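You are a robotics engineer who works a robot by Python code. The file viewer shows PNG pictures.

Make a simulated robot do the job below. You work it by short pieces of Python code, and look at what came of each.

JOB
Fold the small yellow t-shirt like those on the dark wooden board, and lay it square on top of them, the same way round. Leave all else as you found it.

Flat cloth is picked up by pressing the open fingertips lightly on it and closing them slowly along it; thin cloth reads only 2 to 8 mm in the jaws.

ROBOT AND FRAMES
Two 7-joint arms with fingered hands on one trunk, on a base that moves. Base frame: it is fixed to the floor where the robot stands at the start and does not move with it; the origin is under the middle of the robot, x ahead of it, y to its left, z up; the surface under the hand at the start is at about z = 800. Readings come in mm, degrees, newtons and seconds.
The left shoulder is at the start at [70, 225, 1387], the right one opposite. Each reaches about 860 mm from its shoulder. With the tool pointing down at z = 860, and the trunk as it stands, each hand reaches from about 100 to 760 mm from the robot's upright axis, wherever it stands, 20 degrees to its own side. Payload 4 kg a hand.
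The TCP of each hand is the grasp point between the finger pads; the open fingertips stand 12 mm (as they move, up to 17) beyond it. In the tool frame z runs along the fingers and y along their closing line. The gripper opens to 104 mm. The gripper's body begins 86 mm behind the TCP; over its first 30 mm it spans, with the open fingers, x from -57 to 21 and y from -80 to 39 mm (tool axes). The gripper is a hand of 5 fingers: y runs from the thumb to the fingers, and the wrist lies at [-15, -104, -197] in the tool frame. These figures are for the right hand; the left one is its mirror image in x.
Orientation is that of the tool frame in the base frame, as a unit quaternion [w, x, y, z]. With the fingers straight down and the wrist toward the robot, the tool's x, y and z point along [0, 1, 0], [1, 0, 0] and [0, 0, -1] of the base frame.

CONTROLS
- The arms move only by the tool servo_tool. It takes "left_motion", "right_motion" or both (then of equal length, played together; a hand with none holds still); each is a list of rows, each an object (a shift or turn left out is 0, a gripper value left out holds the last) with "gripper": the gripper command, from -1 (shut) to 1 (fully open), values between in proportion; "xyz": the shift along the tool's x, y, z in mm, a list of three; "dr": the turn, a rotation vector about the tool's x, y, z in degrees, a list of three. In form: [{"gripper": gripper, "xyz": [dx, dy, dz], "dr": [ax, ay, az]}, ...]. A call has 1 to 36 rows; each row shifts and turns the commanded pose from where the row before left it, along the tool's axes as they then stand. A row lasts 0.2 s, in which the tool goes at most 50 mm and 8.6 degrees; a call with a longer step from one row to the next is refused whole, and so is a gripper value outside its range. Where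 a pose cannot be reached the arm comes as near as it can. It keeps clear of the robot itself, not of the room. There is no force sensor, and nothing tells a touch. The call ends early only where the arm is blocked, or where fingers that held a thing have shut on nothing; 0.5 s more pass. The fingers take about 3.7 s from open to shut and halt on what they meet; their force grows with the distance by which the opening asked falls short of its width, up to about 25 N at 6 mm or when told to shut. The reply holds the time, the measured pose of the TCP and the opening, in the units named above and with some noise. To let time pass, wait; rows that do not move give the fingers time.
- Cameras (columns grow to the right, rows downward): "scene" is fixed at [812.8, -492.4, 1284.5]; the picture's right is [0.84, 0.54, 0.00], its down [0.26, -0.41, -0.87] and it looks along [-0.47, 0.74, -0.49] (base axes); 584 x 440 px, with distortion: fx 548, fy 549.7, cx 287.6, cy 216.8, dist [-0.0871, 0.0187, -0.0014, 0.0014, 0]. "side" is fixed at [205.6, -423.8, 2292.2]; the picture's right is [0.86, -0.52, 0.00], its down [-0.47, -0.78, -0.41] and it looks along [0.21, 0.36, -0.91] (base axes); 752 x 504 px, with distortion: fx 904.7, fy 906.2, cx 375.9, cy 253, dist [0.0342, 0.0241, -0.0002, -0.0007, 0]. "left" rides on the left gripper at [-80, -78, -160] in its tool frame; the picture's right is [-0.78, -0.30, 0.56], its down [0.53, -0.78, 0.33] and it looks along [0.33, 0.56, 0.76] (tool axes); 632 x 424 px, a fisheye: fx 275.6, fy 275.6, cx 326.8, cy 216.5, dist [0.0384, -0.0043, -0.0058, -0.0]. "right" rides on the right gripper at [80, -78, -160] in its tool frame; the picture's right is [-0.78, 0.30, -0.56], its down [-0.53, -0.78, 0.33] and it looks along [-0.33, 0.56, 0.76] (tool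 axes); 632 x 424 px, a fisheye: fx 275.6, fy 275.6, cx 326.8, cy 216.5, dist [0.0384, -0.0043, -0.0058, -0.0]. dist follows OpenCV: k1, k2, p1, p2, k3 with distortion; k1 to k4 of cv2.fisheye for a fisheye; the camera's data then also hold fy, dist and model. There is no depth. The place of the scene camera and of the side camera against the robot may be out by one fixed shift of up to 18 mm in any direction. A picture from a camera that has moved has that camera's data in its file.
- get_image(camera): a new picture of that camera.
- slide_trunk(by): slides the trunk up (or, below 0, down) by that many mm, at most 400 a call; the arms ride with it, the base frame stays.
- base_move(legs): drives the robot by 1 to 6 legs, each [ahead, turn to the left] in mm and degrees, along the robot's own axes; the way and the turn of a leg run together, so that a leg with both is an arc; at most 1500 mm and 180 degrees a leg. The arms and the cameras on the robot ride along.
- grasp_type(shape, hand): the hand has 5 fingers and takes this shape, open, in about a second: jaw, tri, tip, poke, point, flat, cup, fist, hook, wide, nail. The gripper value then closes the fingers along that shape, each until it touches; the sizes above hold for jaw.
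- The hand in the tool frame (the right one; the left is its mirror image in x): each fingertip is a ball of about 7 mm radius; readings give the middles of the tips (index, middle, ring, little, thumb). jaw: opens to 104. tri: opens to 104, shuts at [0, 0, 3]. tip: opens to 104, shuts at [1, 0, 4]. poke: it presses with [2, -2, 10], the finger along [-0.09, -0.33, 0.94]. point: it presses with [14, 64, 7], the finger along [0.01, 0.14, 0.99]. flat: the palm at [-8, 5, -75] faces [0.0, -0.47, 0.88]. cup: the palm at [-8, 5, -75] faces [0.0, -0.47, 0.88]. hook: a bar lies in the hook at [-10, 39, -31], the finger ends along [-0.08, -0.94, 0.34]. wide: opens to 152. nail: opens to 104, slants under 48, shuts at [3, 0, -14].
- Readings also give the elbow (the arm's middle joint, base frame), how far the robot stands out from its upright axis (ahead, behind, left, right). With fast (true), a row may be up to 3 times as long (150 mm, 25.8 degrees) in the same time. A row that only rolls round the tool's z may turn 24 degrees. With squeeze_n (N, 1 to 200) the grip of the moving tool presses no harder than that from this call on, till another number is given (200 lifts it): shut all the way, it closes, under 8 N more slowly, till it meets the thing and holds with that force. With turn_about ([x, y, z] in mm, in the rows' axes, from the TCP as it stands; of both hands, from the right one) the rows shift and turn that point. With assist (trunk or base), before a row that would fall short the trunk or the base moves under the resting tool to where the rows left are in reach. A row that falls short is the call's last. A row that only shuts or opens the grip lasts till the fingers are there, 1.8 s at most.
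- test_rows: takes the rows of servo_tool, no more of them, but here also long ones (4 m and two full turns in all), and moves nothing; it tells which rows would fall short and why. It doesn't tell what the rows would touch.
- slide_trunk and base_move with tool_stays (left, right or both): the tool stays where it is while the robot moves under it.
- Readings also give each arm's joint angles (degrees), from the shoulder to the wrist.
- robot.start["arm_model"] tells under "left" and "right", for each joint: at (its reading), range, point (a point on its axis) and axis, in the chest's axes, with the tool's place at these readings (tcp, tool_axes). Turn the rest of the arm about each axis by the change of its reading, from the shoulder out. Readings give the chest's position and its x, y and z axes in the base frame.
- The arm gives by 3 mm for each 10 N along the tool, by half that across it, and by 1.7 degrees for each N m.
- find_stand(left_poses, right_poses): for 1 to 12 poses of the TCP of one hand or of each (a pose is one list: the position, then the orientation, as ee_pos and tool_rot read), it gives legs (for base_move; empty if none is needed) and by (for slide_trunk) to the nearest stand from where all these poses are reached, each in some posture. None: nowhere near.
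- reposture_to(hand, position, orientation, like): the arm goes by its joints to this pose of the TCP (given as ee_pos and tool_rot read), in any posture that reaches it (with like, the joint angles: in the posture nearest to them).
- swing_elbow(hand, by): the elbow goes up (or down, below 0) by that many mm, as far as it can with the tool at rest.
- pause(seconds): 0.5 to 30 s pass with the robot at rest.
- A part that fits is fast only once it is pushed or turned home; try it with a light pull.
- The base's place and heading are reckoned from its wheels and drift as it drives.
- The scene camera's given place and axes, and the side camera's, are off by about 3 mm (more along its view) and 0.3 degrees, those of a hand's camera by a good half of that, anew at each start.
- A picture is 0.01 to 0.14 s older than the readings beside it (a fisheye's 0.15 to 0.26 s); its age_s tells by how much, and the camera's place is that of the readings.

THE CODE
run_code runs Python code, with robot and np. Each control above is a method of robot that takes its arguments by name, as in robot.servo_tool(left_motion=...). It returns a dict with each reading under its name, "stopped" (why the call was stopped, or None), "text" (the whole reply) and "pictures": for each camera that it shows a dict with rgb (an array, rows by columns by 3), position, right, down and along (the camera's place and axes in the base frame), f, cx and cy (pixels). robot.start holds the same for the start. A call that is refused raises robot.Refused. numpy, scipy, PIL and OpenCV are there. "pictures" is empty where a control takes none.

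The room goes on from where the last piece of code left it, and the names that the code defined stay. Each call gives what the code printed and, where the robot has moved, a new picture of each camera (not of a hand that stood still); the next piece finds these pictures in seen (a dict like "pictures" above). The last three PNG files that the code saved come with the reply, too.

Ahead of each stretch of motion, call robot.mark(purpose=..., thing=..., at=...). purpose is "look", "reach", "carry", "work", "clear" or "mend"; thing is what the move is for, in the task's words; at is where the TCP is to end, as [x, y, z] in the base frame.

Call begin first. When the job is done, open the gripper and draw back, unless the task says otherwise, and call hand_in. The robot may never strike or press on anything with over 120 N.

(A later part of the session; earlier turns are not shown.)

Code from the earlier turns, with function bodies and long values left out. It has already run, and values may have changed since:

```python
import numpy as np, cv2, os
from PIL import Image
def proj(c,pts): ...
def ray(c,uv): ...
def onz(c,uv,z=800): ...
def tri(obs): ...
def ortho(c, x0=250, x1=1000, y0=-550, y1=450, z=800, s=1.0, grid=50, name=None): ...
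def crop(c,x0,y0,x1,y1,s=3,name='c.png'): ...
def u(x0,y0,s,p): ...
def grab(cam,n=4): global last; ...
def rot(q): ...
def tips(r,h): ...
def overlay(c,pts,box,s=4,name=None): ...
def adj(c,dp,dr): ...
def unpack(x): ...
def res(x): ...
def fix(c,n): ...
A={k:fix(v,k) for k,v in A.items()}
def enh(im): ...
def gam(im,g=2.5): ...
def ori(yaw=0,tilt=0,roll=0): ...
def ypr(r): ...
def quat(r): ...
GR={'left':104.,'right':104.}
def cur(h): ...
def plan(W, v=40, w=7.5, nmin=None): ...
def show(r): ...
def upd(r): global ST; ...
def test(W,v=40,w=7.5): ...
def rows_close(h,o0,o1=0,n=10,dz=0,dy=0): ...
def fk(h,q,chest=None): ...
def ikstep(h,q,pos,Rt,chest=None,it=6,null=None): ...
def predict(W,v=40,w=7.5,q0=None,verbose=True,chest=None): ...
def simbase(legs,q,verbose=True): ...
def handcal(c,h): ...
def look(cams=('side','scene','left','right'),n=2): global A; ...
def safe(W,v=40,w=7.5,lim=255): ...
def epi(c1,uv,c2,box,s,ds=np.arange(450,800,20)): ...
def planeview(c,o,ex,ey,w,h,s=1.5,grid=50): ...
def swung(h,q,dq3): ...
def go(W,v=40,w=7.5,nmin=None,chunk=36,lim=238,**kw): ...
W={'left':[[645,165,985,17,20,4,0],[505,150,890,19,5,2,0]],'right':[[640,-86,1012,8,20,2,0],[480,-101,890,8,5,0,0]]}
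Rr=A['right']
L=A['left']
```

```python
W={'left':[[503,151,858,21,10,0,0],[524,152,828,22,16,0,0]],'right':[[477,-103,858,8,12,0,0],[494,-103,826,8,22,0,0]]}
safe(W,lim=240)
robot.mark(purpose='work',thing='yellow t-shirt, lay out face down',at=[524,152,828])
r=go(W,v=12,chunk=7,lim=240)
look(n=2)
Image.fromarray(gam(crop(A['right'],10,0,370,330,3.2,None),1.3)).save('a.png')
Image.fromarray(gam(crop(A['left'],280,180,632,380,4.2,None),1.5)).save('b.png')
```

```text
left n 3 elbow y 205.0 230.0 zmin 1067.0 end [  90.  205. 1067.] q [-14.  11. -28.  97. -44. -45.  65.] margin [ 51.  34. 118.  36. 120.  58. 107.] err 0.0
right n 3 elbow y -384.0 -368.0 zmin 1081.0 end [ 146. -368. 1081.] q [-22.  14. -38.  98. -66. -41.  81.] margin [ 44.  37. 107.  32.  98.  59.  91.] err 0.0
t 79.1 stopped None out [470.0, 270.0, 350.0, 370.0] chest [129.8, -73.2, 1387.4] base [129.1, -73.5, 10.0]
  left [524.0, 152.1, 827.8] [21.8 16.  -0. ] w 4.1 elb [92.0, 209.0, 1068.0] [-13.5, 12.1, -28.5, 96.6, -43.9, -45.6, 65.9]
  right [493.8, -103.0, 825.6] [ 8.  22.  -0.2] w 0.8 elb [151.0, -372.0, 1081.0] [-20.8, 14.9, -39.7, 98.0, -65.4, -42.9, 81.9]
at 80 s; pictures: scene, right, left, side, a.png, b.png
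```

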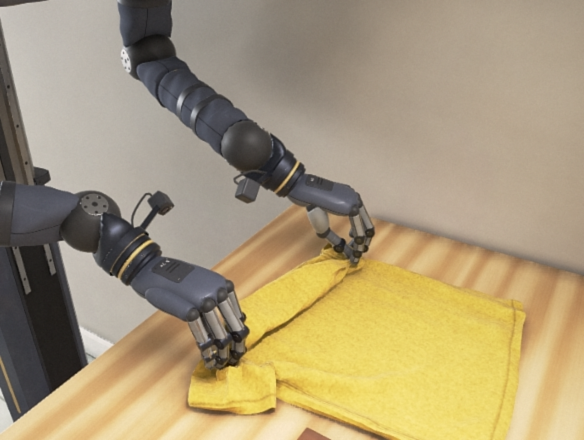

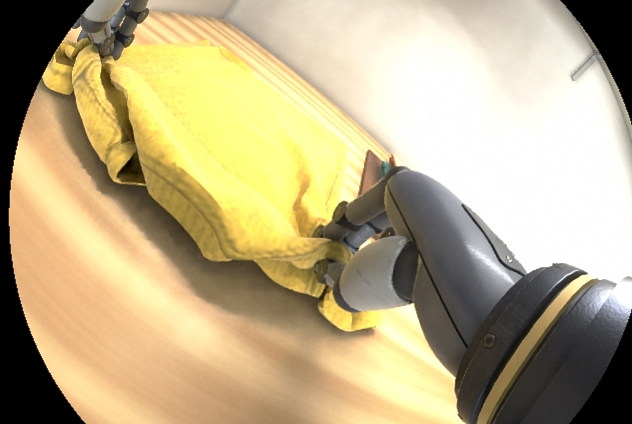

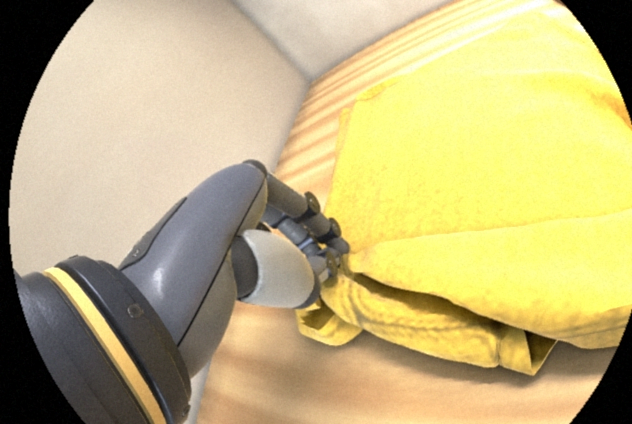

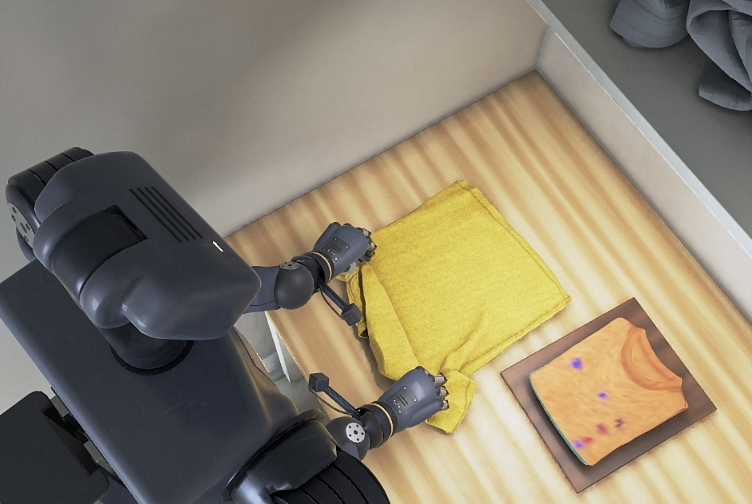

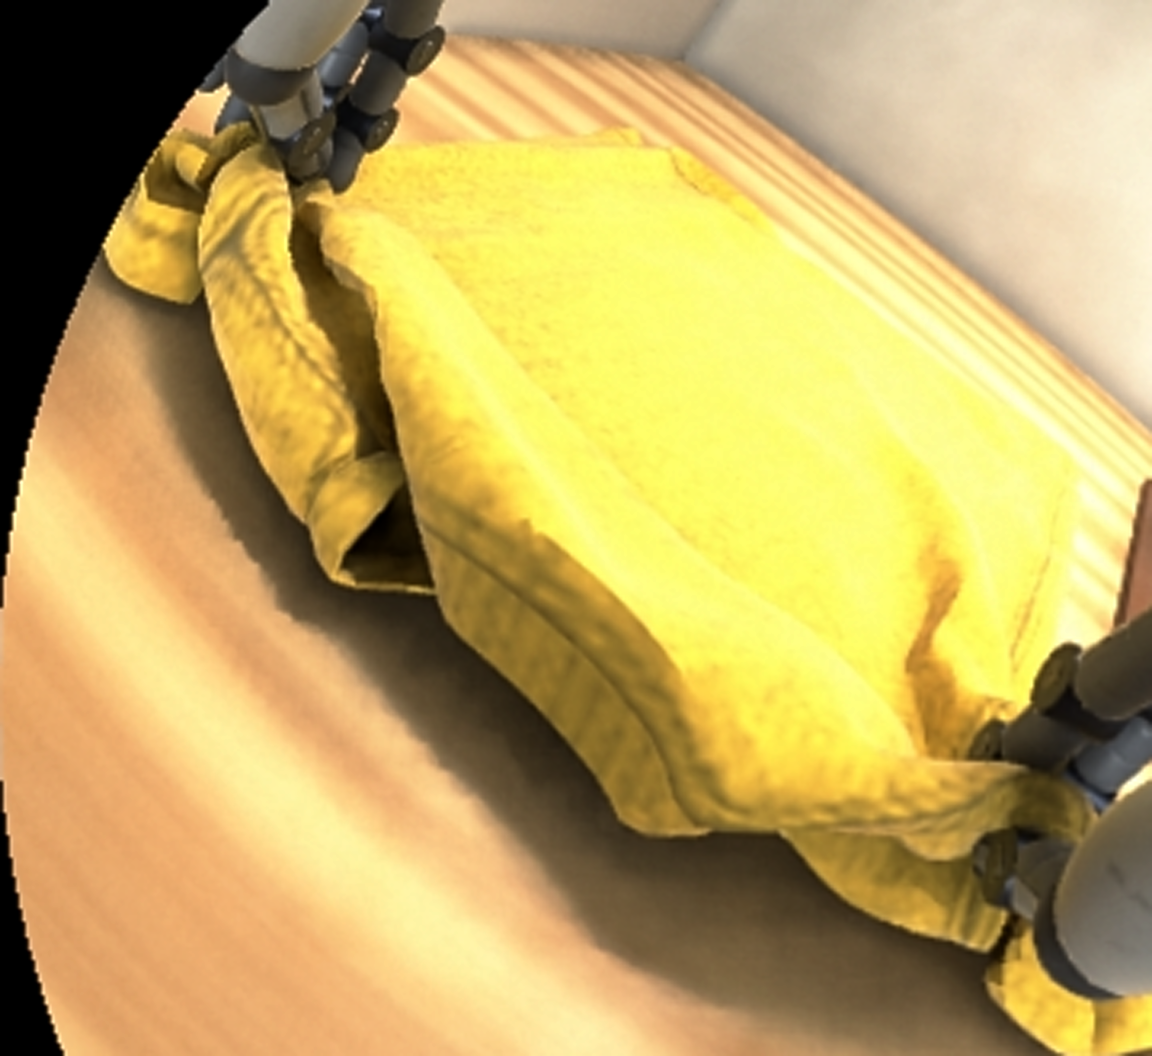

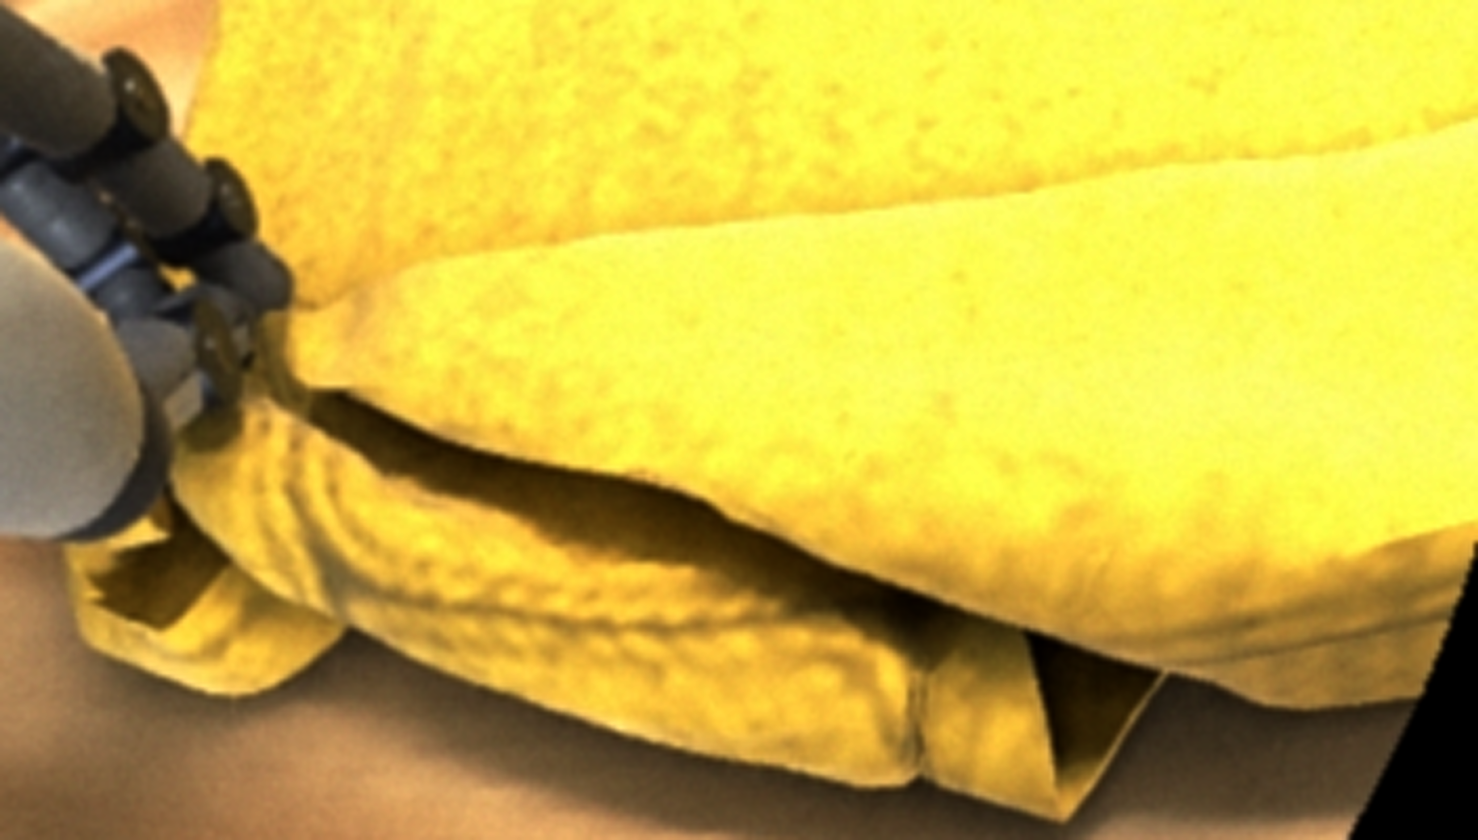

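```python
Sc=A['scene'];S=A['side'];Rr=A['right'];L=A['left']
print('left shoulder tip',tri([(Rr,(77,80)),(L,(361,318))]),'collar',tri([(Rr,u(10,0,3.2,(333,582))),(L,u(280,180,4.2,(1062,820)))]))
W={'left':[[524,152,832,22,16,0,24],[508,150,880,16,8,0,50]]}
safe(W,lim=245)
robot.mark(purpose='reach',thing='yellow t-shirt, left shoulder seam',at=[508,150,880])
r=go(W,v=14,nmin=[4,4])
look(n=2)
Image.fromarray(gam(crop(A['right'],10,0,370,330,3.2,None),1.3)).save('a.png')
Image.fromarray(gam(crop(A['left'],280,180,632,424,4.2,None),1.5)).save('b.png')
```

```text
left shoulder tip (array([486.4, 128.5, 822.1]), [1.6, 1.6]) collar (array([451.5,  34.1, 813.7]), [0.8, 0.8])
left n 3 elbow y 209.0 250.0 zmin 1068.0 end [  93.  250. 1076.] q [-12.  19. -30. 111. -22. -58.  49.] margin [ 52.  35. 117.  33. 120.  57. 106.] err 0.0
Traceback (most recent call last):
  File "code42", line 5, in <module>
    safe(W,lim=245)
    ~~~~^^^^^^^^^^^
  File "code25", line 4, in safe
    if 'left' in o: assert o['left']['E'][:,1].max()<lim,'elbow near wall'
                           ^^^^^^^^^^^^^^^^^^^^^^^^^^^^^
AssertionError: elbow near wall
at 80 s; pictures: none, as the robot has not moved
```

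```python
W={'left':[[524,152,832,22,16,0,24],[505,138,878,22,12,0,50]]}
safe(W,lim=240)
robot.mark(purpose='reach',thing='yellow t-shirt, left shoulder seam',at=[505,138,878])
r=go(W,v=14,nmin=[4,4])
look(n=2)
Image.fromarray(gam(crop(A['right'],10,0,370,330,3.2,None),1.3)).save('a.png')
Image.fromarray(gam(crop(A['left'],280,180,632,424,4.2,None),1.5)).save('b.png')
```

```text
left n 3 elbow y 209.0 214.0 zmin 1068.0 end [  79.  214. 1071.] q [-16.  13. -30. 110. -35. -57.  56.] margin [ 50.  35. 117.  34. 120.  58. 106.] err 0.0
t 81.9 stopped None out [460.0, 270.0, 360.0, 370.0] chest [129.6, -73.2, 1387.4] base [129.1, -73.5, 10.0]
  left [504.7, 138.2, 878.3] [22.1 12.   0.1] w 48.6 elb [78.0, 211.0, 1071.0] [-15.9, 12.9, -29.2, 109.8, -35.5, -56.7, 55.7]
  right [493.7, -103.1, 826.0] [ 7.9 22.  -0.2] w 0.8 elb [151.0, -372.0, 1081.0] [-20.8, 15.0, -39.7, 98.1, -65.2, -42.9, 81.8]
at 82 s; pictures: scene, left, side, a.png, b.png
```

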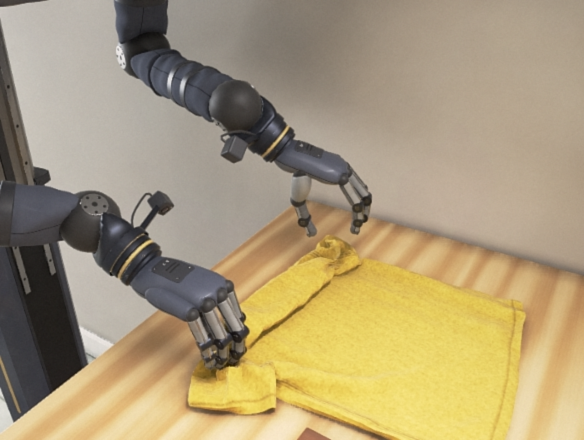

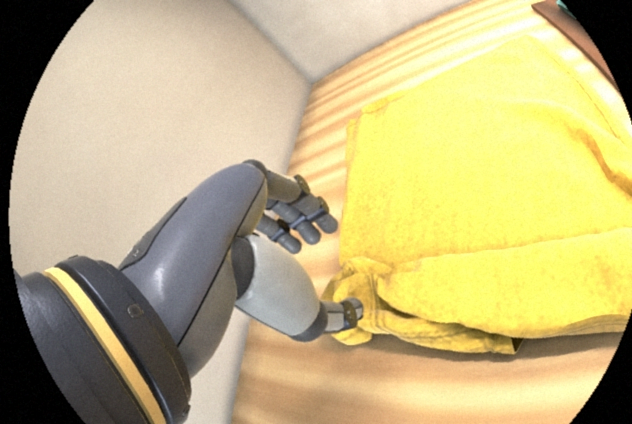

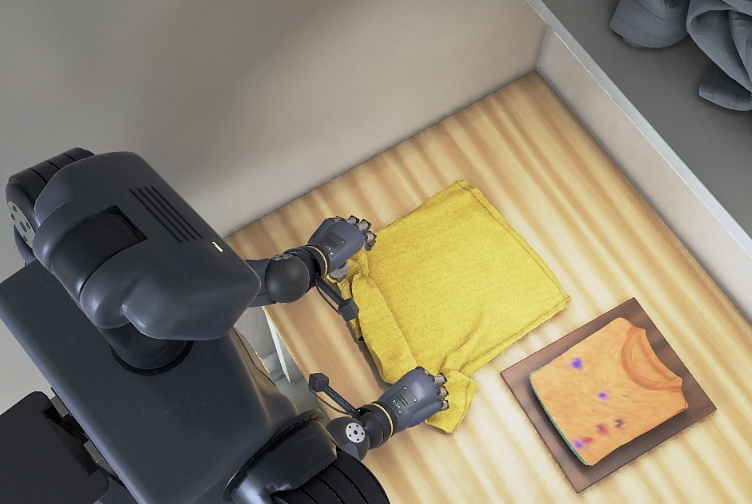

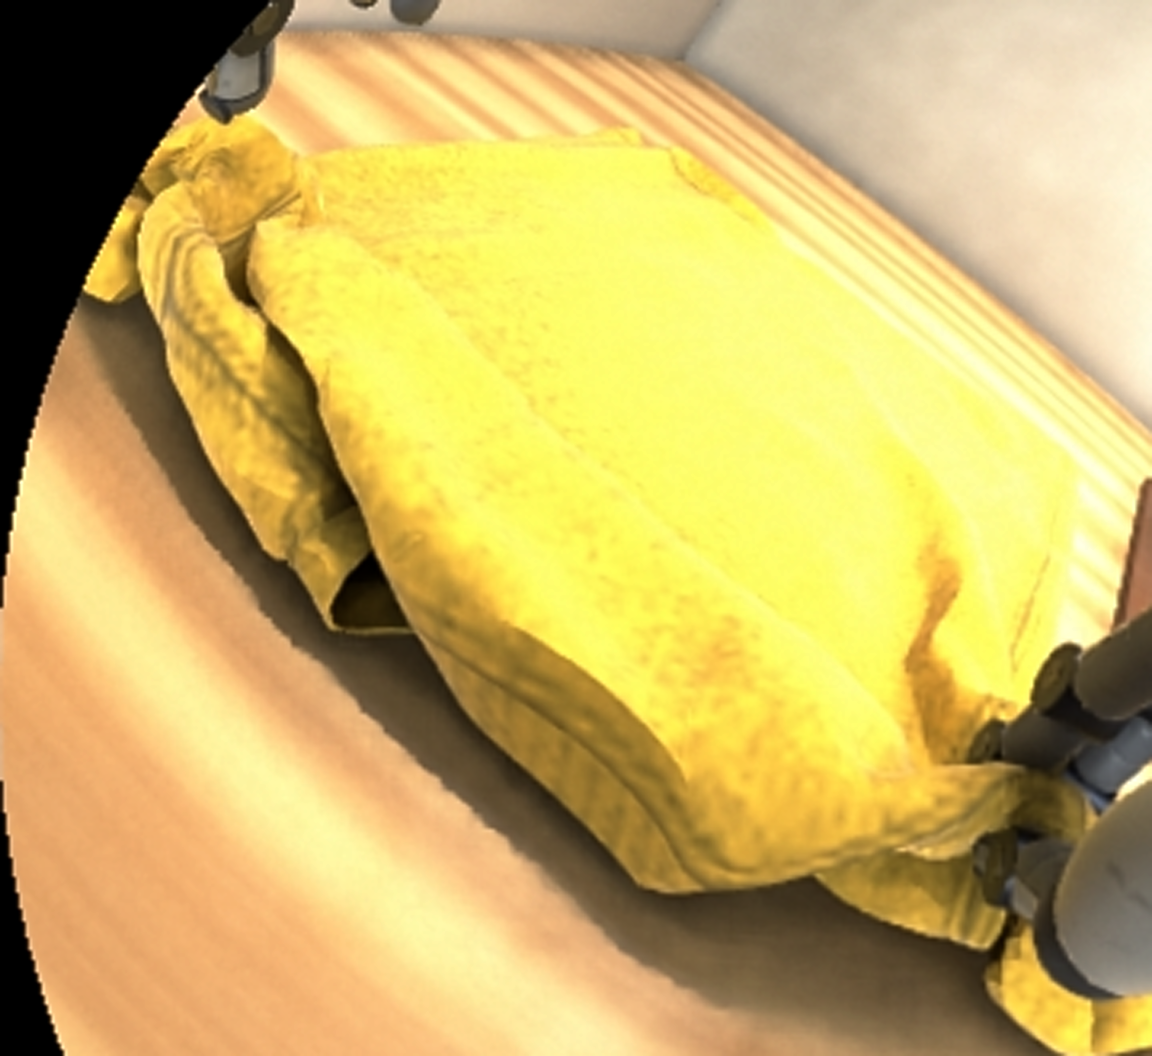

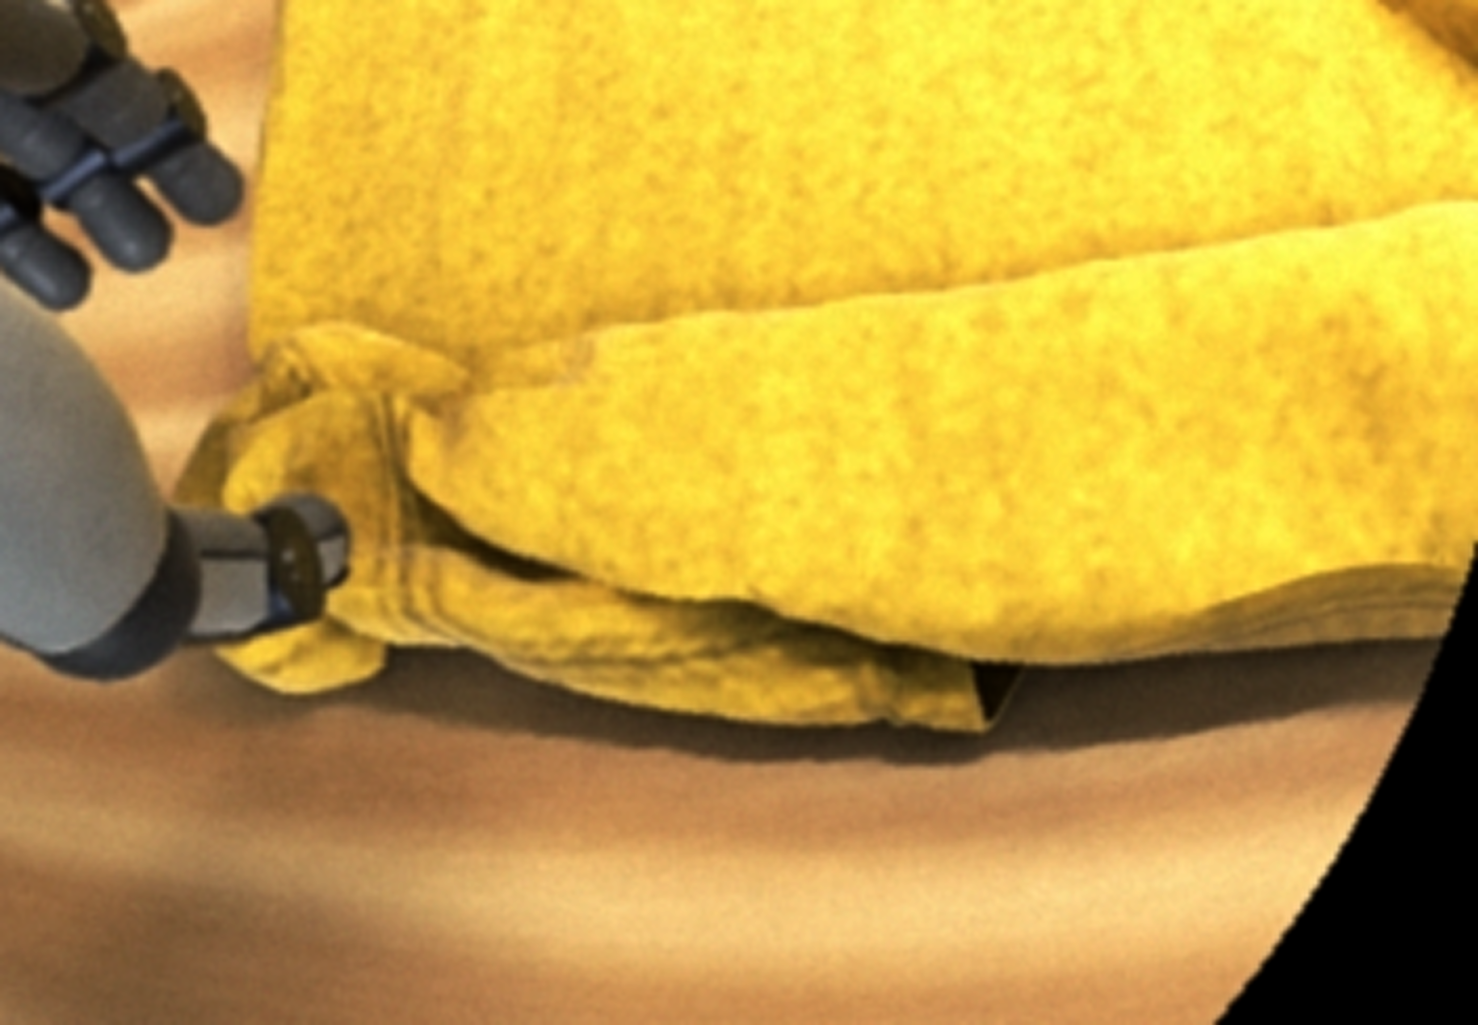

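```python
def og(k,box,z,s,g=1.5): return ortho(dict(A[k],rgb=gam(A[k]['rgb'],g)),*box,z=z,s=s)
box=(410,580,0,220)
Image.fromarray(np.vstack([np.hstack([og('side',box,z,2.6,1),og('left',box,z,2.6),og('right',box,z,2.6)]) for z in (812,828)])).save('a.png')
Rr=A['right'];L=A['left']
print('tip',tri([(Rr,u(10,0,3.2,(160,283))),(L,u(280,180,4.2,(425,630)))]),'collar',tri([(Rr,u(10,0,3.2,(333,632))),(L,u(280,180,4.2,(986,730)))]))
```

```text
tip (array([470.5, 130.3, 818.5]), [0.8, 0.8]) collar (array([448.2,  30. , 805.7]), [0.1, 0.1])
at 82 s; pictures: a.png
```

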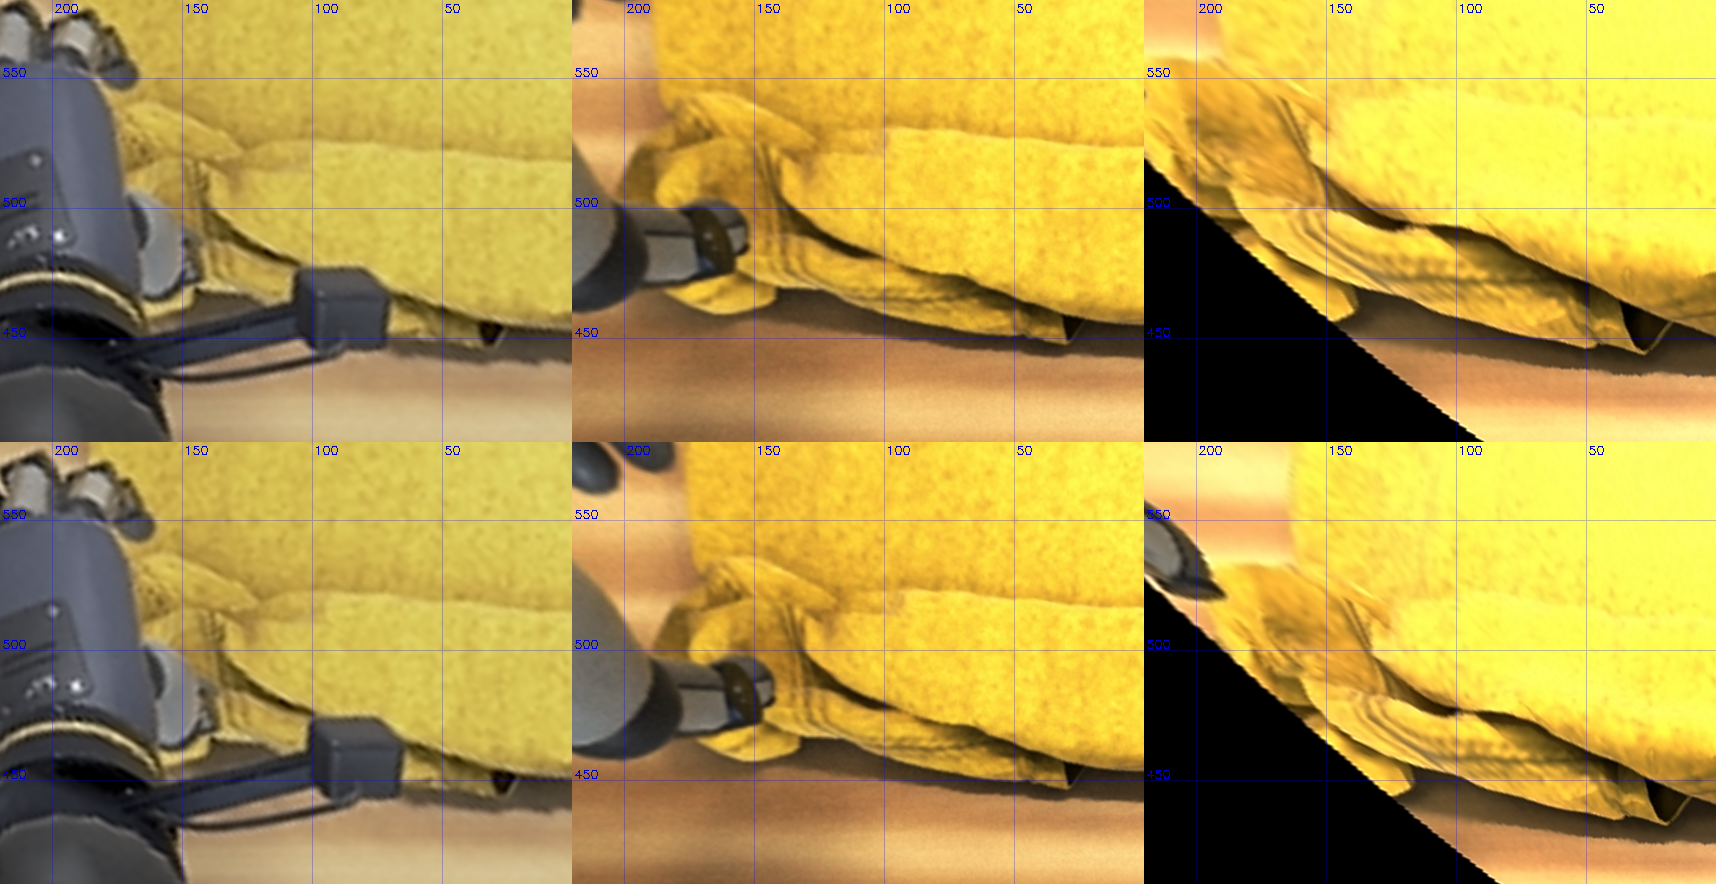

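```python
W={'left':[[468,124,850,14,10,0,32],[470,124,815,14,10,0,32]]}
safe(W,lim=240)
robot.mark(purpose='reach',thing='yellow t-shirt, left shoulder seam',at=[470,124,815])
r=go(W,v=[20,12])
look(('left',),2);crop(A['left'],260,180,460,360,4,'b.png')
r=upd(robot.servo_tool(left_motion=rows_close('left',32,0,7,dz=0,dy=2)+[{'gripper':-1}]));GR['left']=0
print(r['left_fingertips'])
look(('left',),2);crop(A['left'],260,180,460,360,4,'a.png')
```

```text
left n 3 elbow y 225.0 232.0 zmin 1079.0 end [  60.  225. 1079.] q [-19.  16. -31. 101. -37. -45.  59.] margin [ 46.  39. 115.  33. 127.  63. 113.] err 0.0
t 83.5 stopped None out [420.0, 270.0, 380.0, 370.0] chest [129.5, -73.4, 1386.9] base [129.1, -73.5, 10.0]
  left [470.1, 123.9, 815.6] [14.2  9.8  0.1] w 31.5 elb [61.0, 226.0, 1078.0] [-18.5, 16.2, -31.6, 101.7, -36.3, -45.2, 58.9]
  right [493.6, -103.2, 826.1] [ 7.9 22.  -0.2] w 0.8 elb [151.0, -372.0, 1081.0] [-20.9, 15.0, -39.7, 98.2, -65.2, -43.0, 81.7]
t 86.0 stopped None out [420.0, 270.0, 380.0, 370.0] chest [129.5, -73.3, 1386.9] base [129.1, -73.5, 10.0]
  left [471.5, 124.8, 814.9] [14.2  9.9  0.2] w 2.9 elb [63.0, 227.0, 1078.0] [-18.3, 16.2, -31.5, 101.5, -36.2, -45.1, 58.9]
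  right [493.6, -103.1, 826.1] [ 7.9 22.  -0.2] w 0.8 elb [151.0, -372.0, 1080.0] [-20.9, 15.0, -39.7, 98.2, -65.2, -43.0, 81.7]
[[-14.7, 7.2, 3.6], [10.7, 6.4, 3.7], [28.6, 3.4, 1.4], [42.6, 5.4, -12.9], [-2.4, 1.2, -0.9]]
at 87 s; pictures: scene, left, side, b.png, a.png
```

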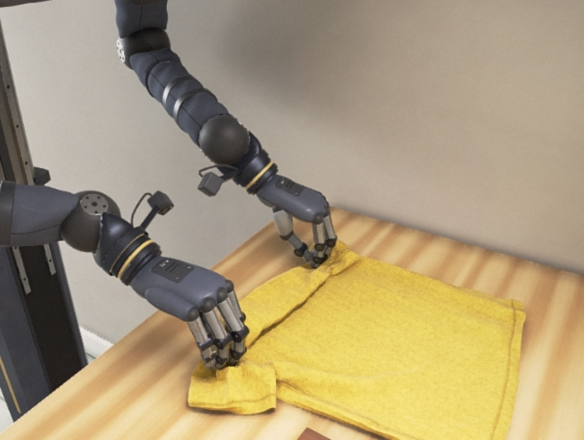

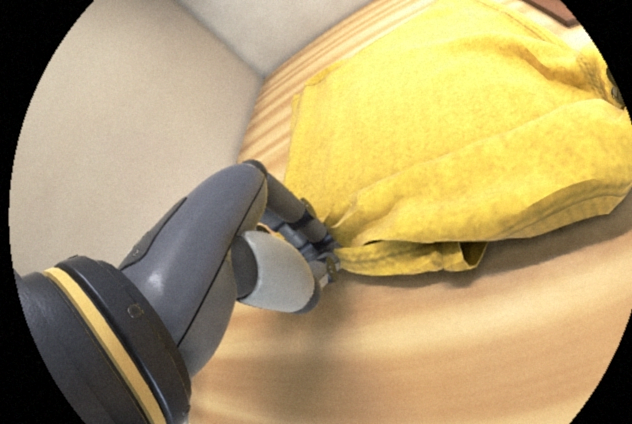

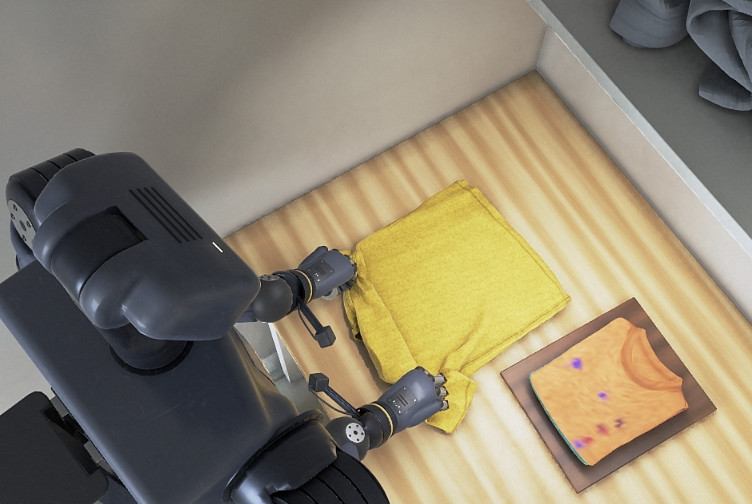

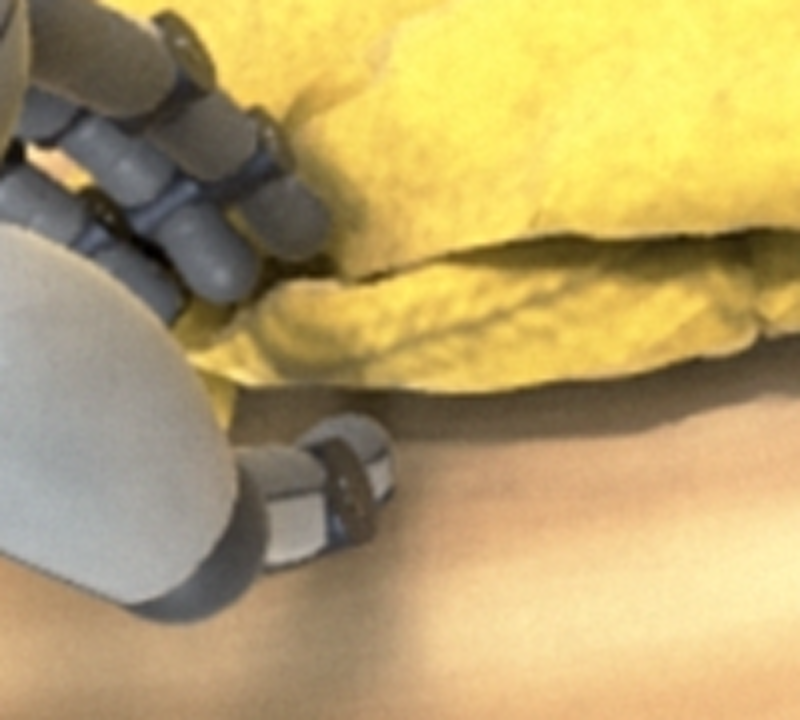

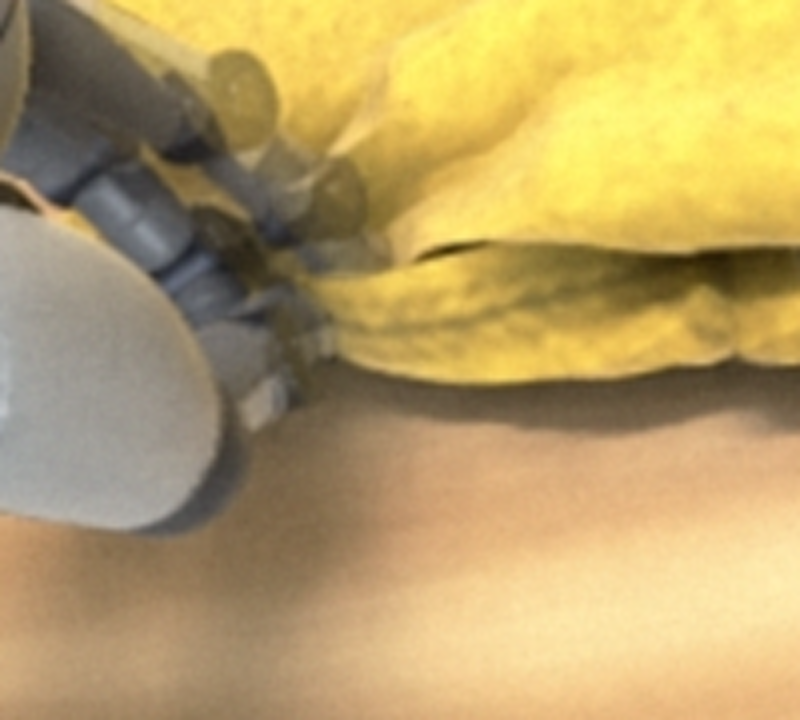

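```python
for yl,tl in ((14,10),(22,10),(25,15),(30,15)):
    W={'left':[[462,135,850,yl,tl,0,0],[440,160,905,yl,tl,0,0]],'right':[[485,-103,850,8,18,0,0],[462,-103,895,8,12,0,0]]}
    W2={'left':W['left']+[[405,153,824,yl,tl+5,0,0]],'right':W['right']+[[430,-107,825,8,18,0,0]]}
    o=predict(W2,v=15);print(o['left']['E'][:,1].round(),o['left']['W'][-1].round())
```

```text
left n 13 elbow y 233.0 279.0 zmin 1081.0 end [ -11.  233. 1113.] q [-33.  19. -25. 107. -51. -35.  70.] margin [ 33.  41. 116.  20. 113.  60. 102.] err 0.0
right n 13 elbow y -391.0 -375.0 zmin 1082.0 end [ 113. -383. 1097.] q [-28.  16. -41. 103. -67. -45.  81.] margin [ 38.  38. 105.  26.  97.  57.  91.] err 0.0
[233. 241. 248. 258. 268. 275. 279. 278. 276. 271. 263. 251. 233.] [254. 131. 987.]
left n 13 elbow y 209.0 241.0 zmin 1078.0 end [ -10.  209. 1108.] q [-33.  15. -25. 107. -56. -41.  74.] margin [ 33.  37. 117.  21. 108.  56.  98.] err 0.0
right n 13 elbow y -391.0 -375.0 zmin 1082.0 end [ 113. -383. 1097.] q [-28.  16. -41. 103. -67. -45.  81.] margin [ 38.  38. 105.  26.  97.  57.  91.] err 0.0
[216. 211. 214. 222. 231. 238. 241. 241. 239. 236. 230. 222. 209.] [258. 110. 987.]
left n 13 elbow y 188.0 217.0 zmin 1079.0 end [ -16.  188. 1108.] q [-34.  12. -25. 104. -70. -40.  85.] margin [ 32.  33. 118.  23.  94.  60.  87.] err 0.0
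right n 13 elbow y -391.0 -375.0 zmin 1082.0 end [ 113. -383. 1097.] q [-28.  16. -41. 103. -67. -45.  81.] margin [ 38.  38. 105.  26.  97.  57.  91.] err 0.0
[204. 190. 192. 199. 207. 214. 217. 216. 215. 212. 206. 198. 188.] [249.  97. 974.]
left n 14 elbow y 170.0 195.0 zmin 1078.0 end [ -12.  176. 1105.] q [-34.   9. -25. 103. -71. -44.  87.] margin [ 32.  30. 118.  24.  93.  58.  85.] err 0.0
right n 14 elbow y -391.0 -375.0 zmin 1082.0 end [ 113. -383. 1097.] q [-28.  16. -41. 103. -67. -45.  81.] margin [ 38.  38. 105.  25.  97.  57.  91.] err 0.0
[195. 173. 170. 176. 182. 188. 192. 193. 193. 192. 190. 186. 181. 176.] [254.  83. 974.]
at 87 s; pictures: none, as the robot has not moved
```

```python
W={'left':[[462,135,850,22,13,0,0],[440,160,905,24,13,0,0]],'right':[[485,-103,850,8,18,0,0],[462,-103,895,8,12,0,0]]}
safe(W,lim=235)
robot.mark(purpose='work',thing='yellow t-shirt, pull the shoulders flat',at=[440,160,905])
r=go(W,v=15,chunk=4,lim=235)
look(n=2)
Image.fromarray(gam(crop(A['right'],10,0,370,330,3.2,None),1.3)).save('a.png')
crop(A['scene'],130,170,400,420,4,'b.png')
ortho(A['side'],330,900,-250,300,s=1.6,name='c.png')
```

```text
left n 3 elbow y 206.0 226.0 zmin 1082.0 end [  12.  226. 1099.] q [-28.  17. -26. 122. -39. -57.  58.] margin [ 38.  36. 118.  22. 120.  58. 109.] err 0.0
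right n 3 elbow y -387.0 -378.0 zmin 1083.0 end [ 138. -387. 1089.] q [-24.  17. -41. 118. -43. -58.  57.] margin [ 42.  39. 106.  26. 108.  57. 100.] err 0.0
t 88.0 stopped None out [400.0, 270.0, 370.0, 380.0] chest [130.0, -73.3, 1386.5] base [129.1, -73.5, 10.0]
  left [456.8, 142.6, 868.6] [22.9 13.2 -0.1] w 2.1 elb [30.0, 213.0, 1087.0] [-24.6, 14.6, -28.4, 112.9, -42.3, -52.6, 61.4]
  right [478.9, -103.5, 863.6] [ 7.8 15.9  0.1] w 0.8 elb [145.0, -384.0, 1085.0] [-22.5, 16.8, -40.0, 110.1, -49.7, -50.4, 65.9]
t 89.4 stopped None out [390.0, 270.0, 380.0, 380.0] chest [129.7, -73.5, 1386.5] base [129.1, -73.5, 10.0]
  left [440.8, 159.3, 905.3] [23.9 13.1 -0.2] w 2.1 elb [12.0, 226.0, 1098.0] [-28.2, 17.4, -26.4, 121.9, -39.1, -56.5, 58.2]
  right [461.8, -102.6, 894.9] [ 8.2 11.7  0.3] w 0.8 elb [140.0, -389.0, 1089.0] [-23.7, 17.7, -40.7, 118.7, -42.1, -57.7, 57.5]
at 90 s; pictures: scene, right, left, side, a.png, b.png, c.png
```

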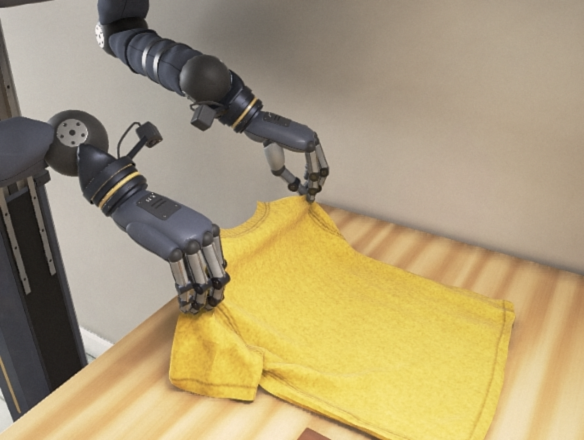

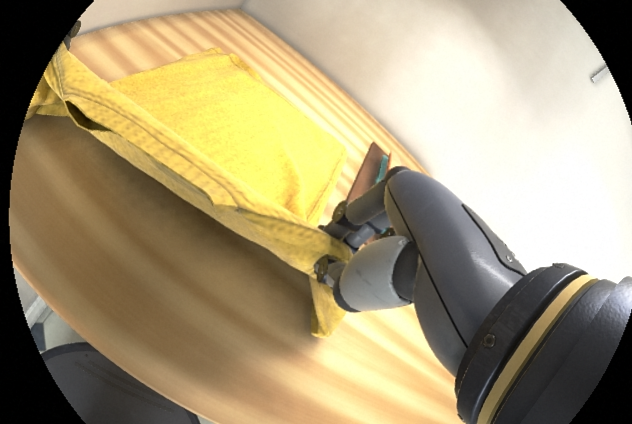

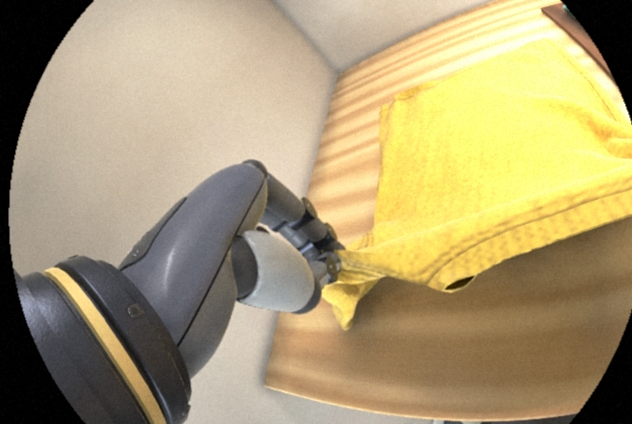

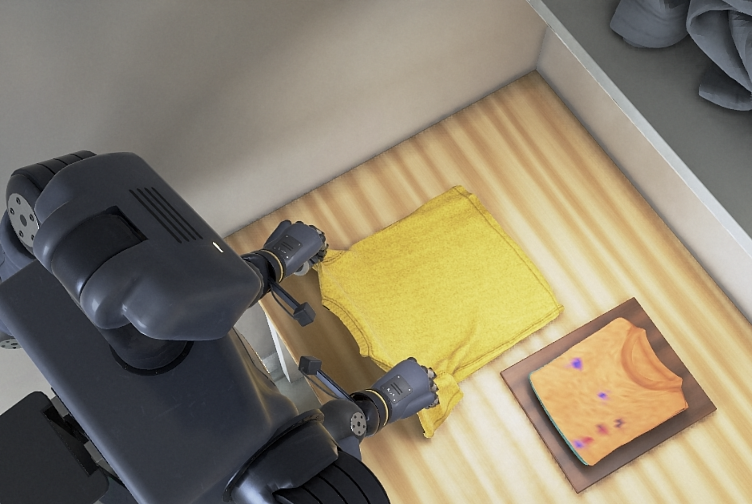

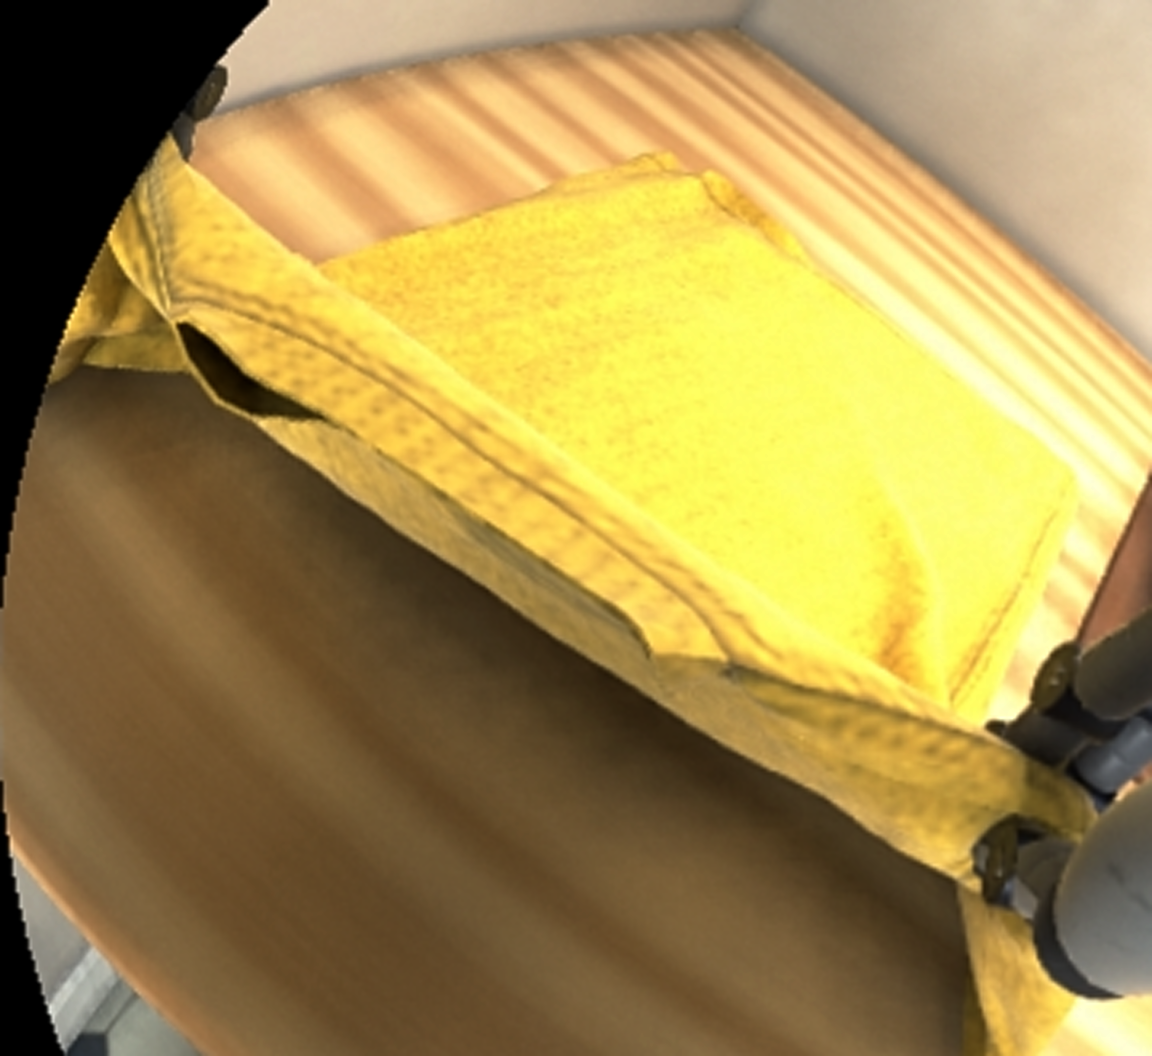

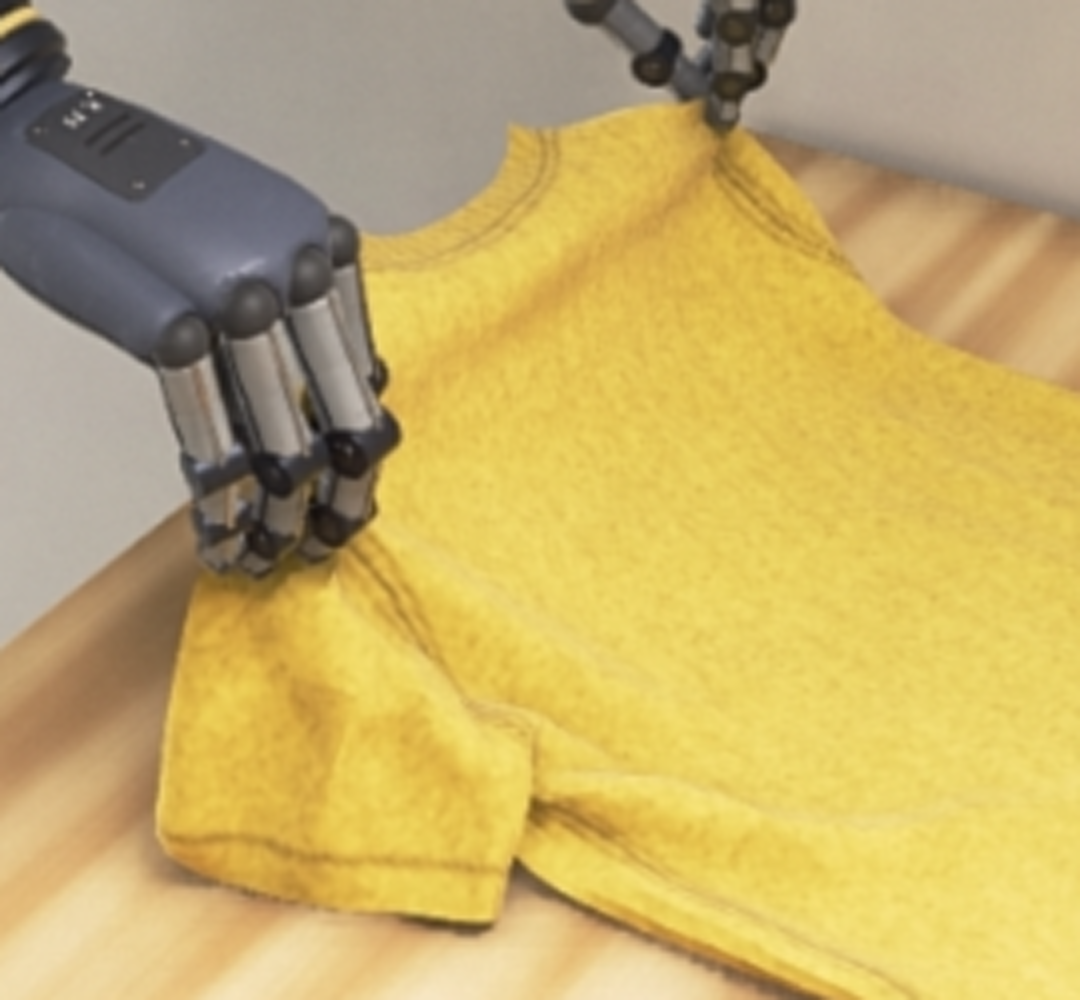

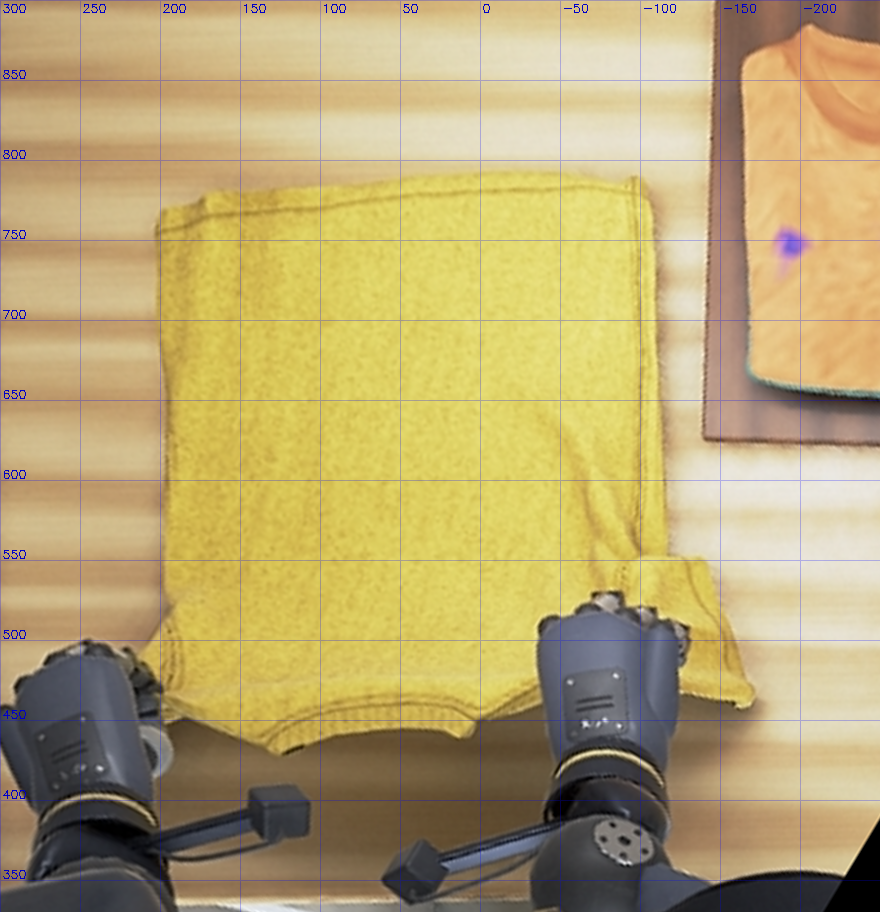

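```python
look(('left','right'),4)
crop(A['left'],290,220,420,340,8,'a.png')
crop(A['right'],10,40,130,150,8,'b.png')
```

```text
at 90 s; pictures: a.png, b.png
```

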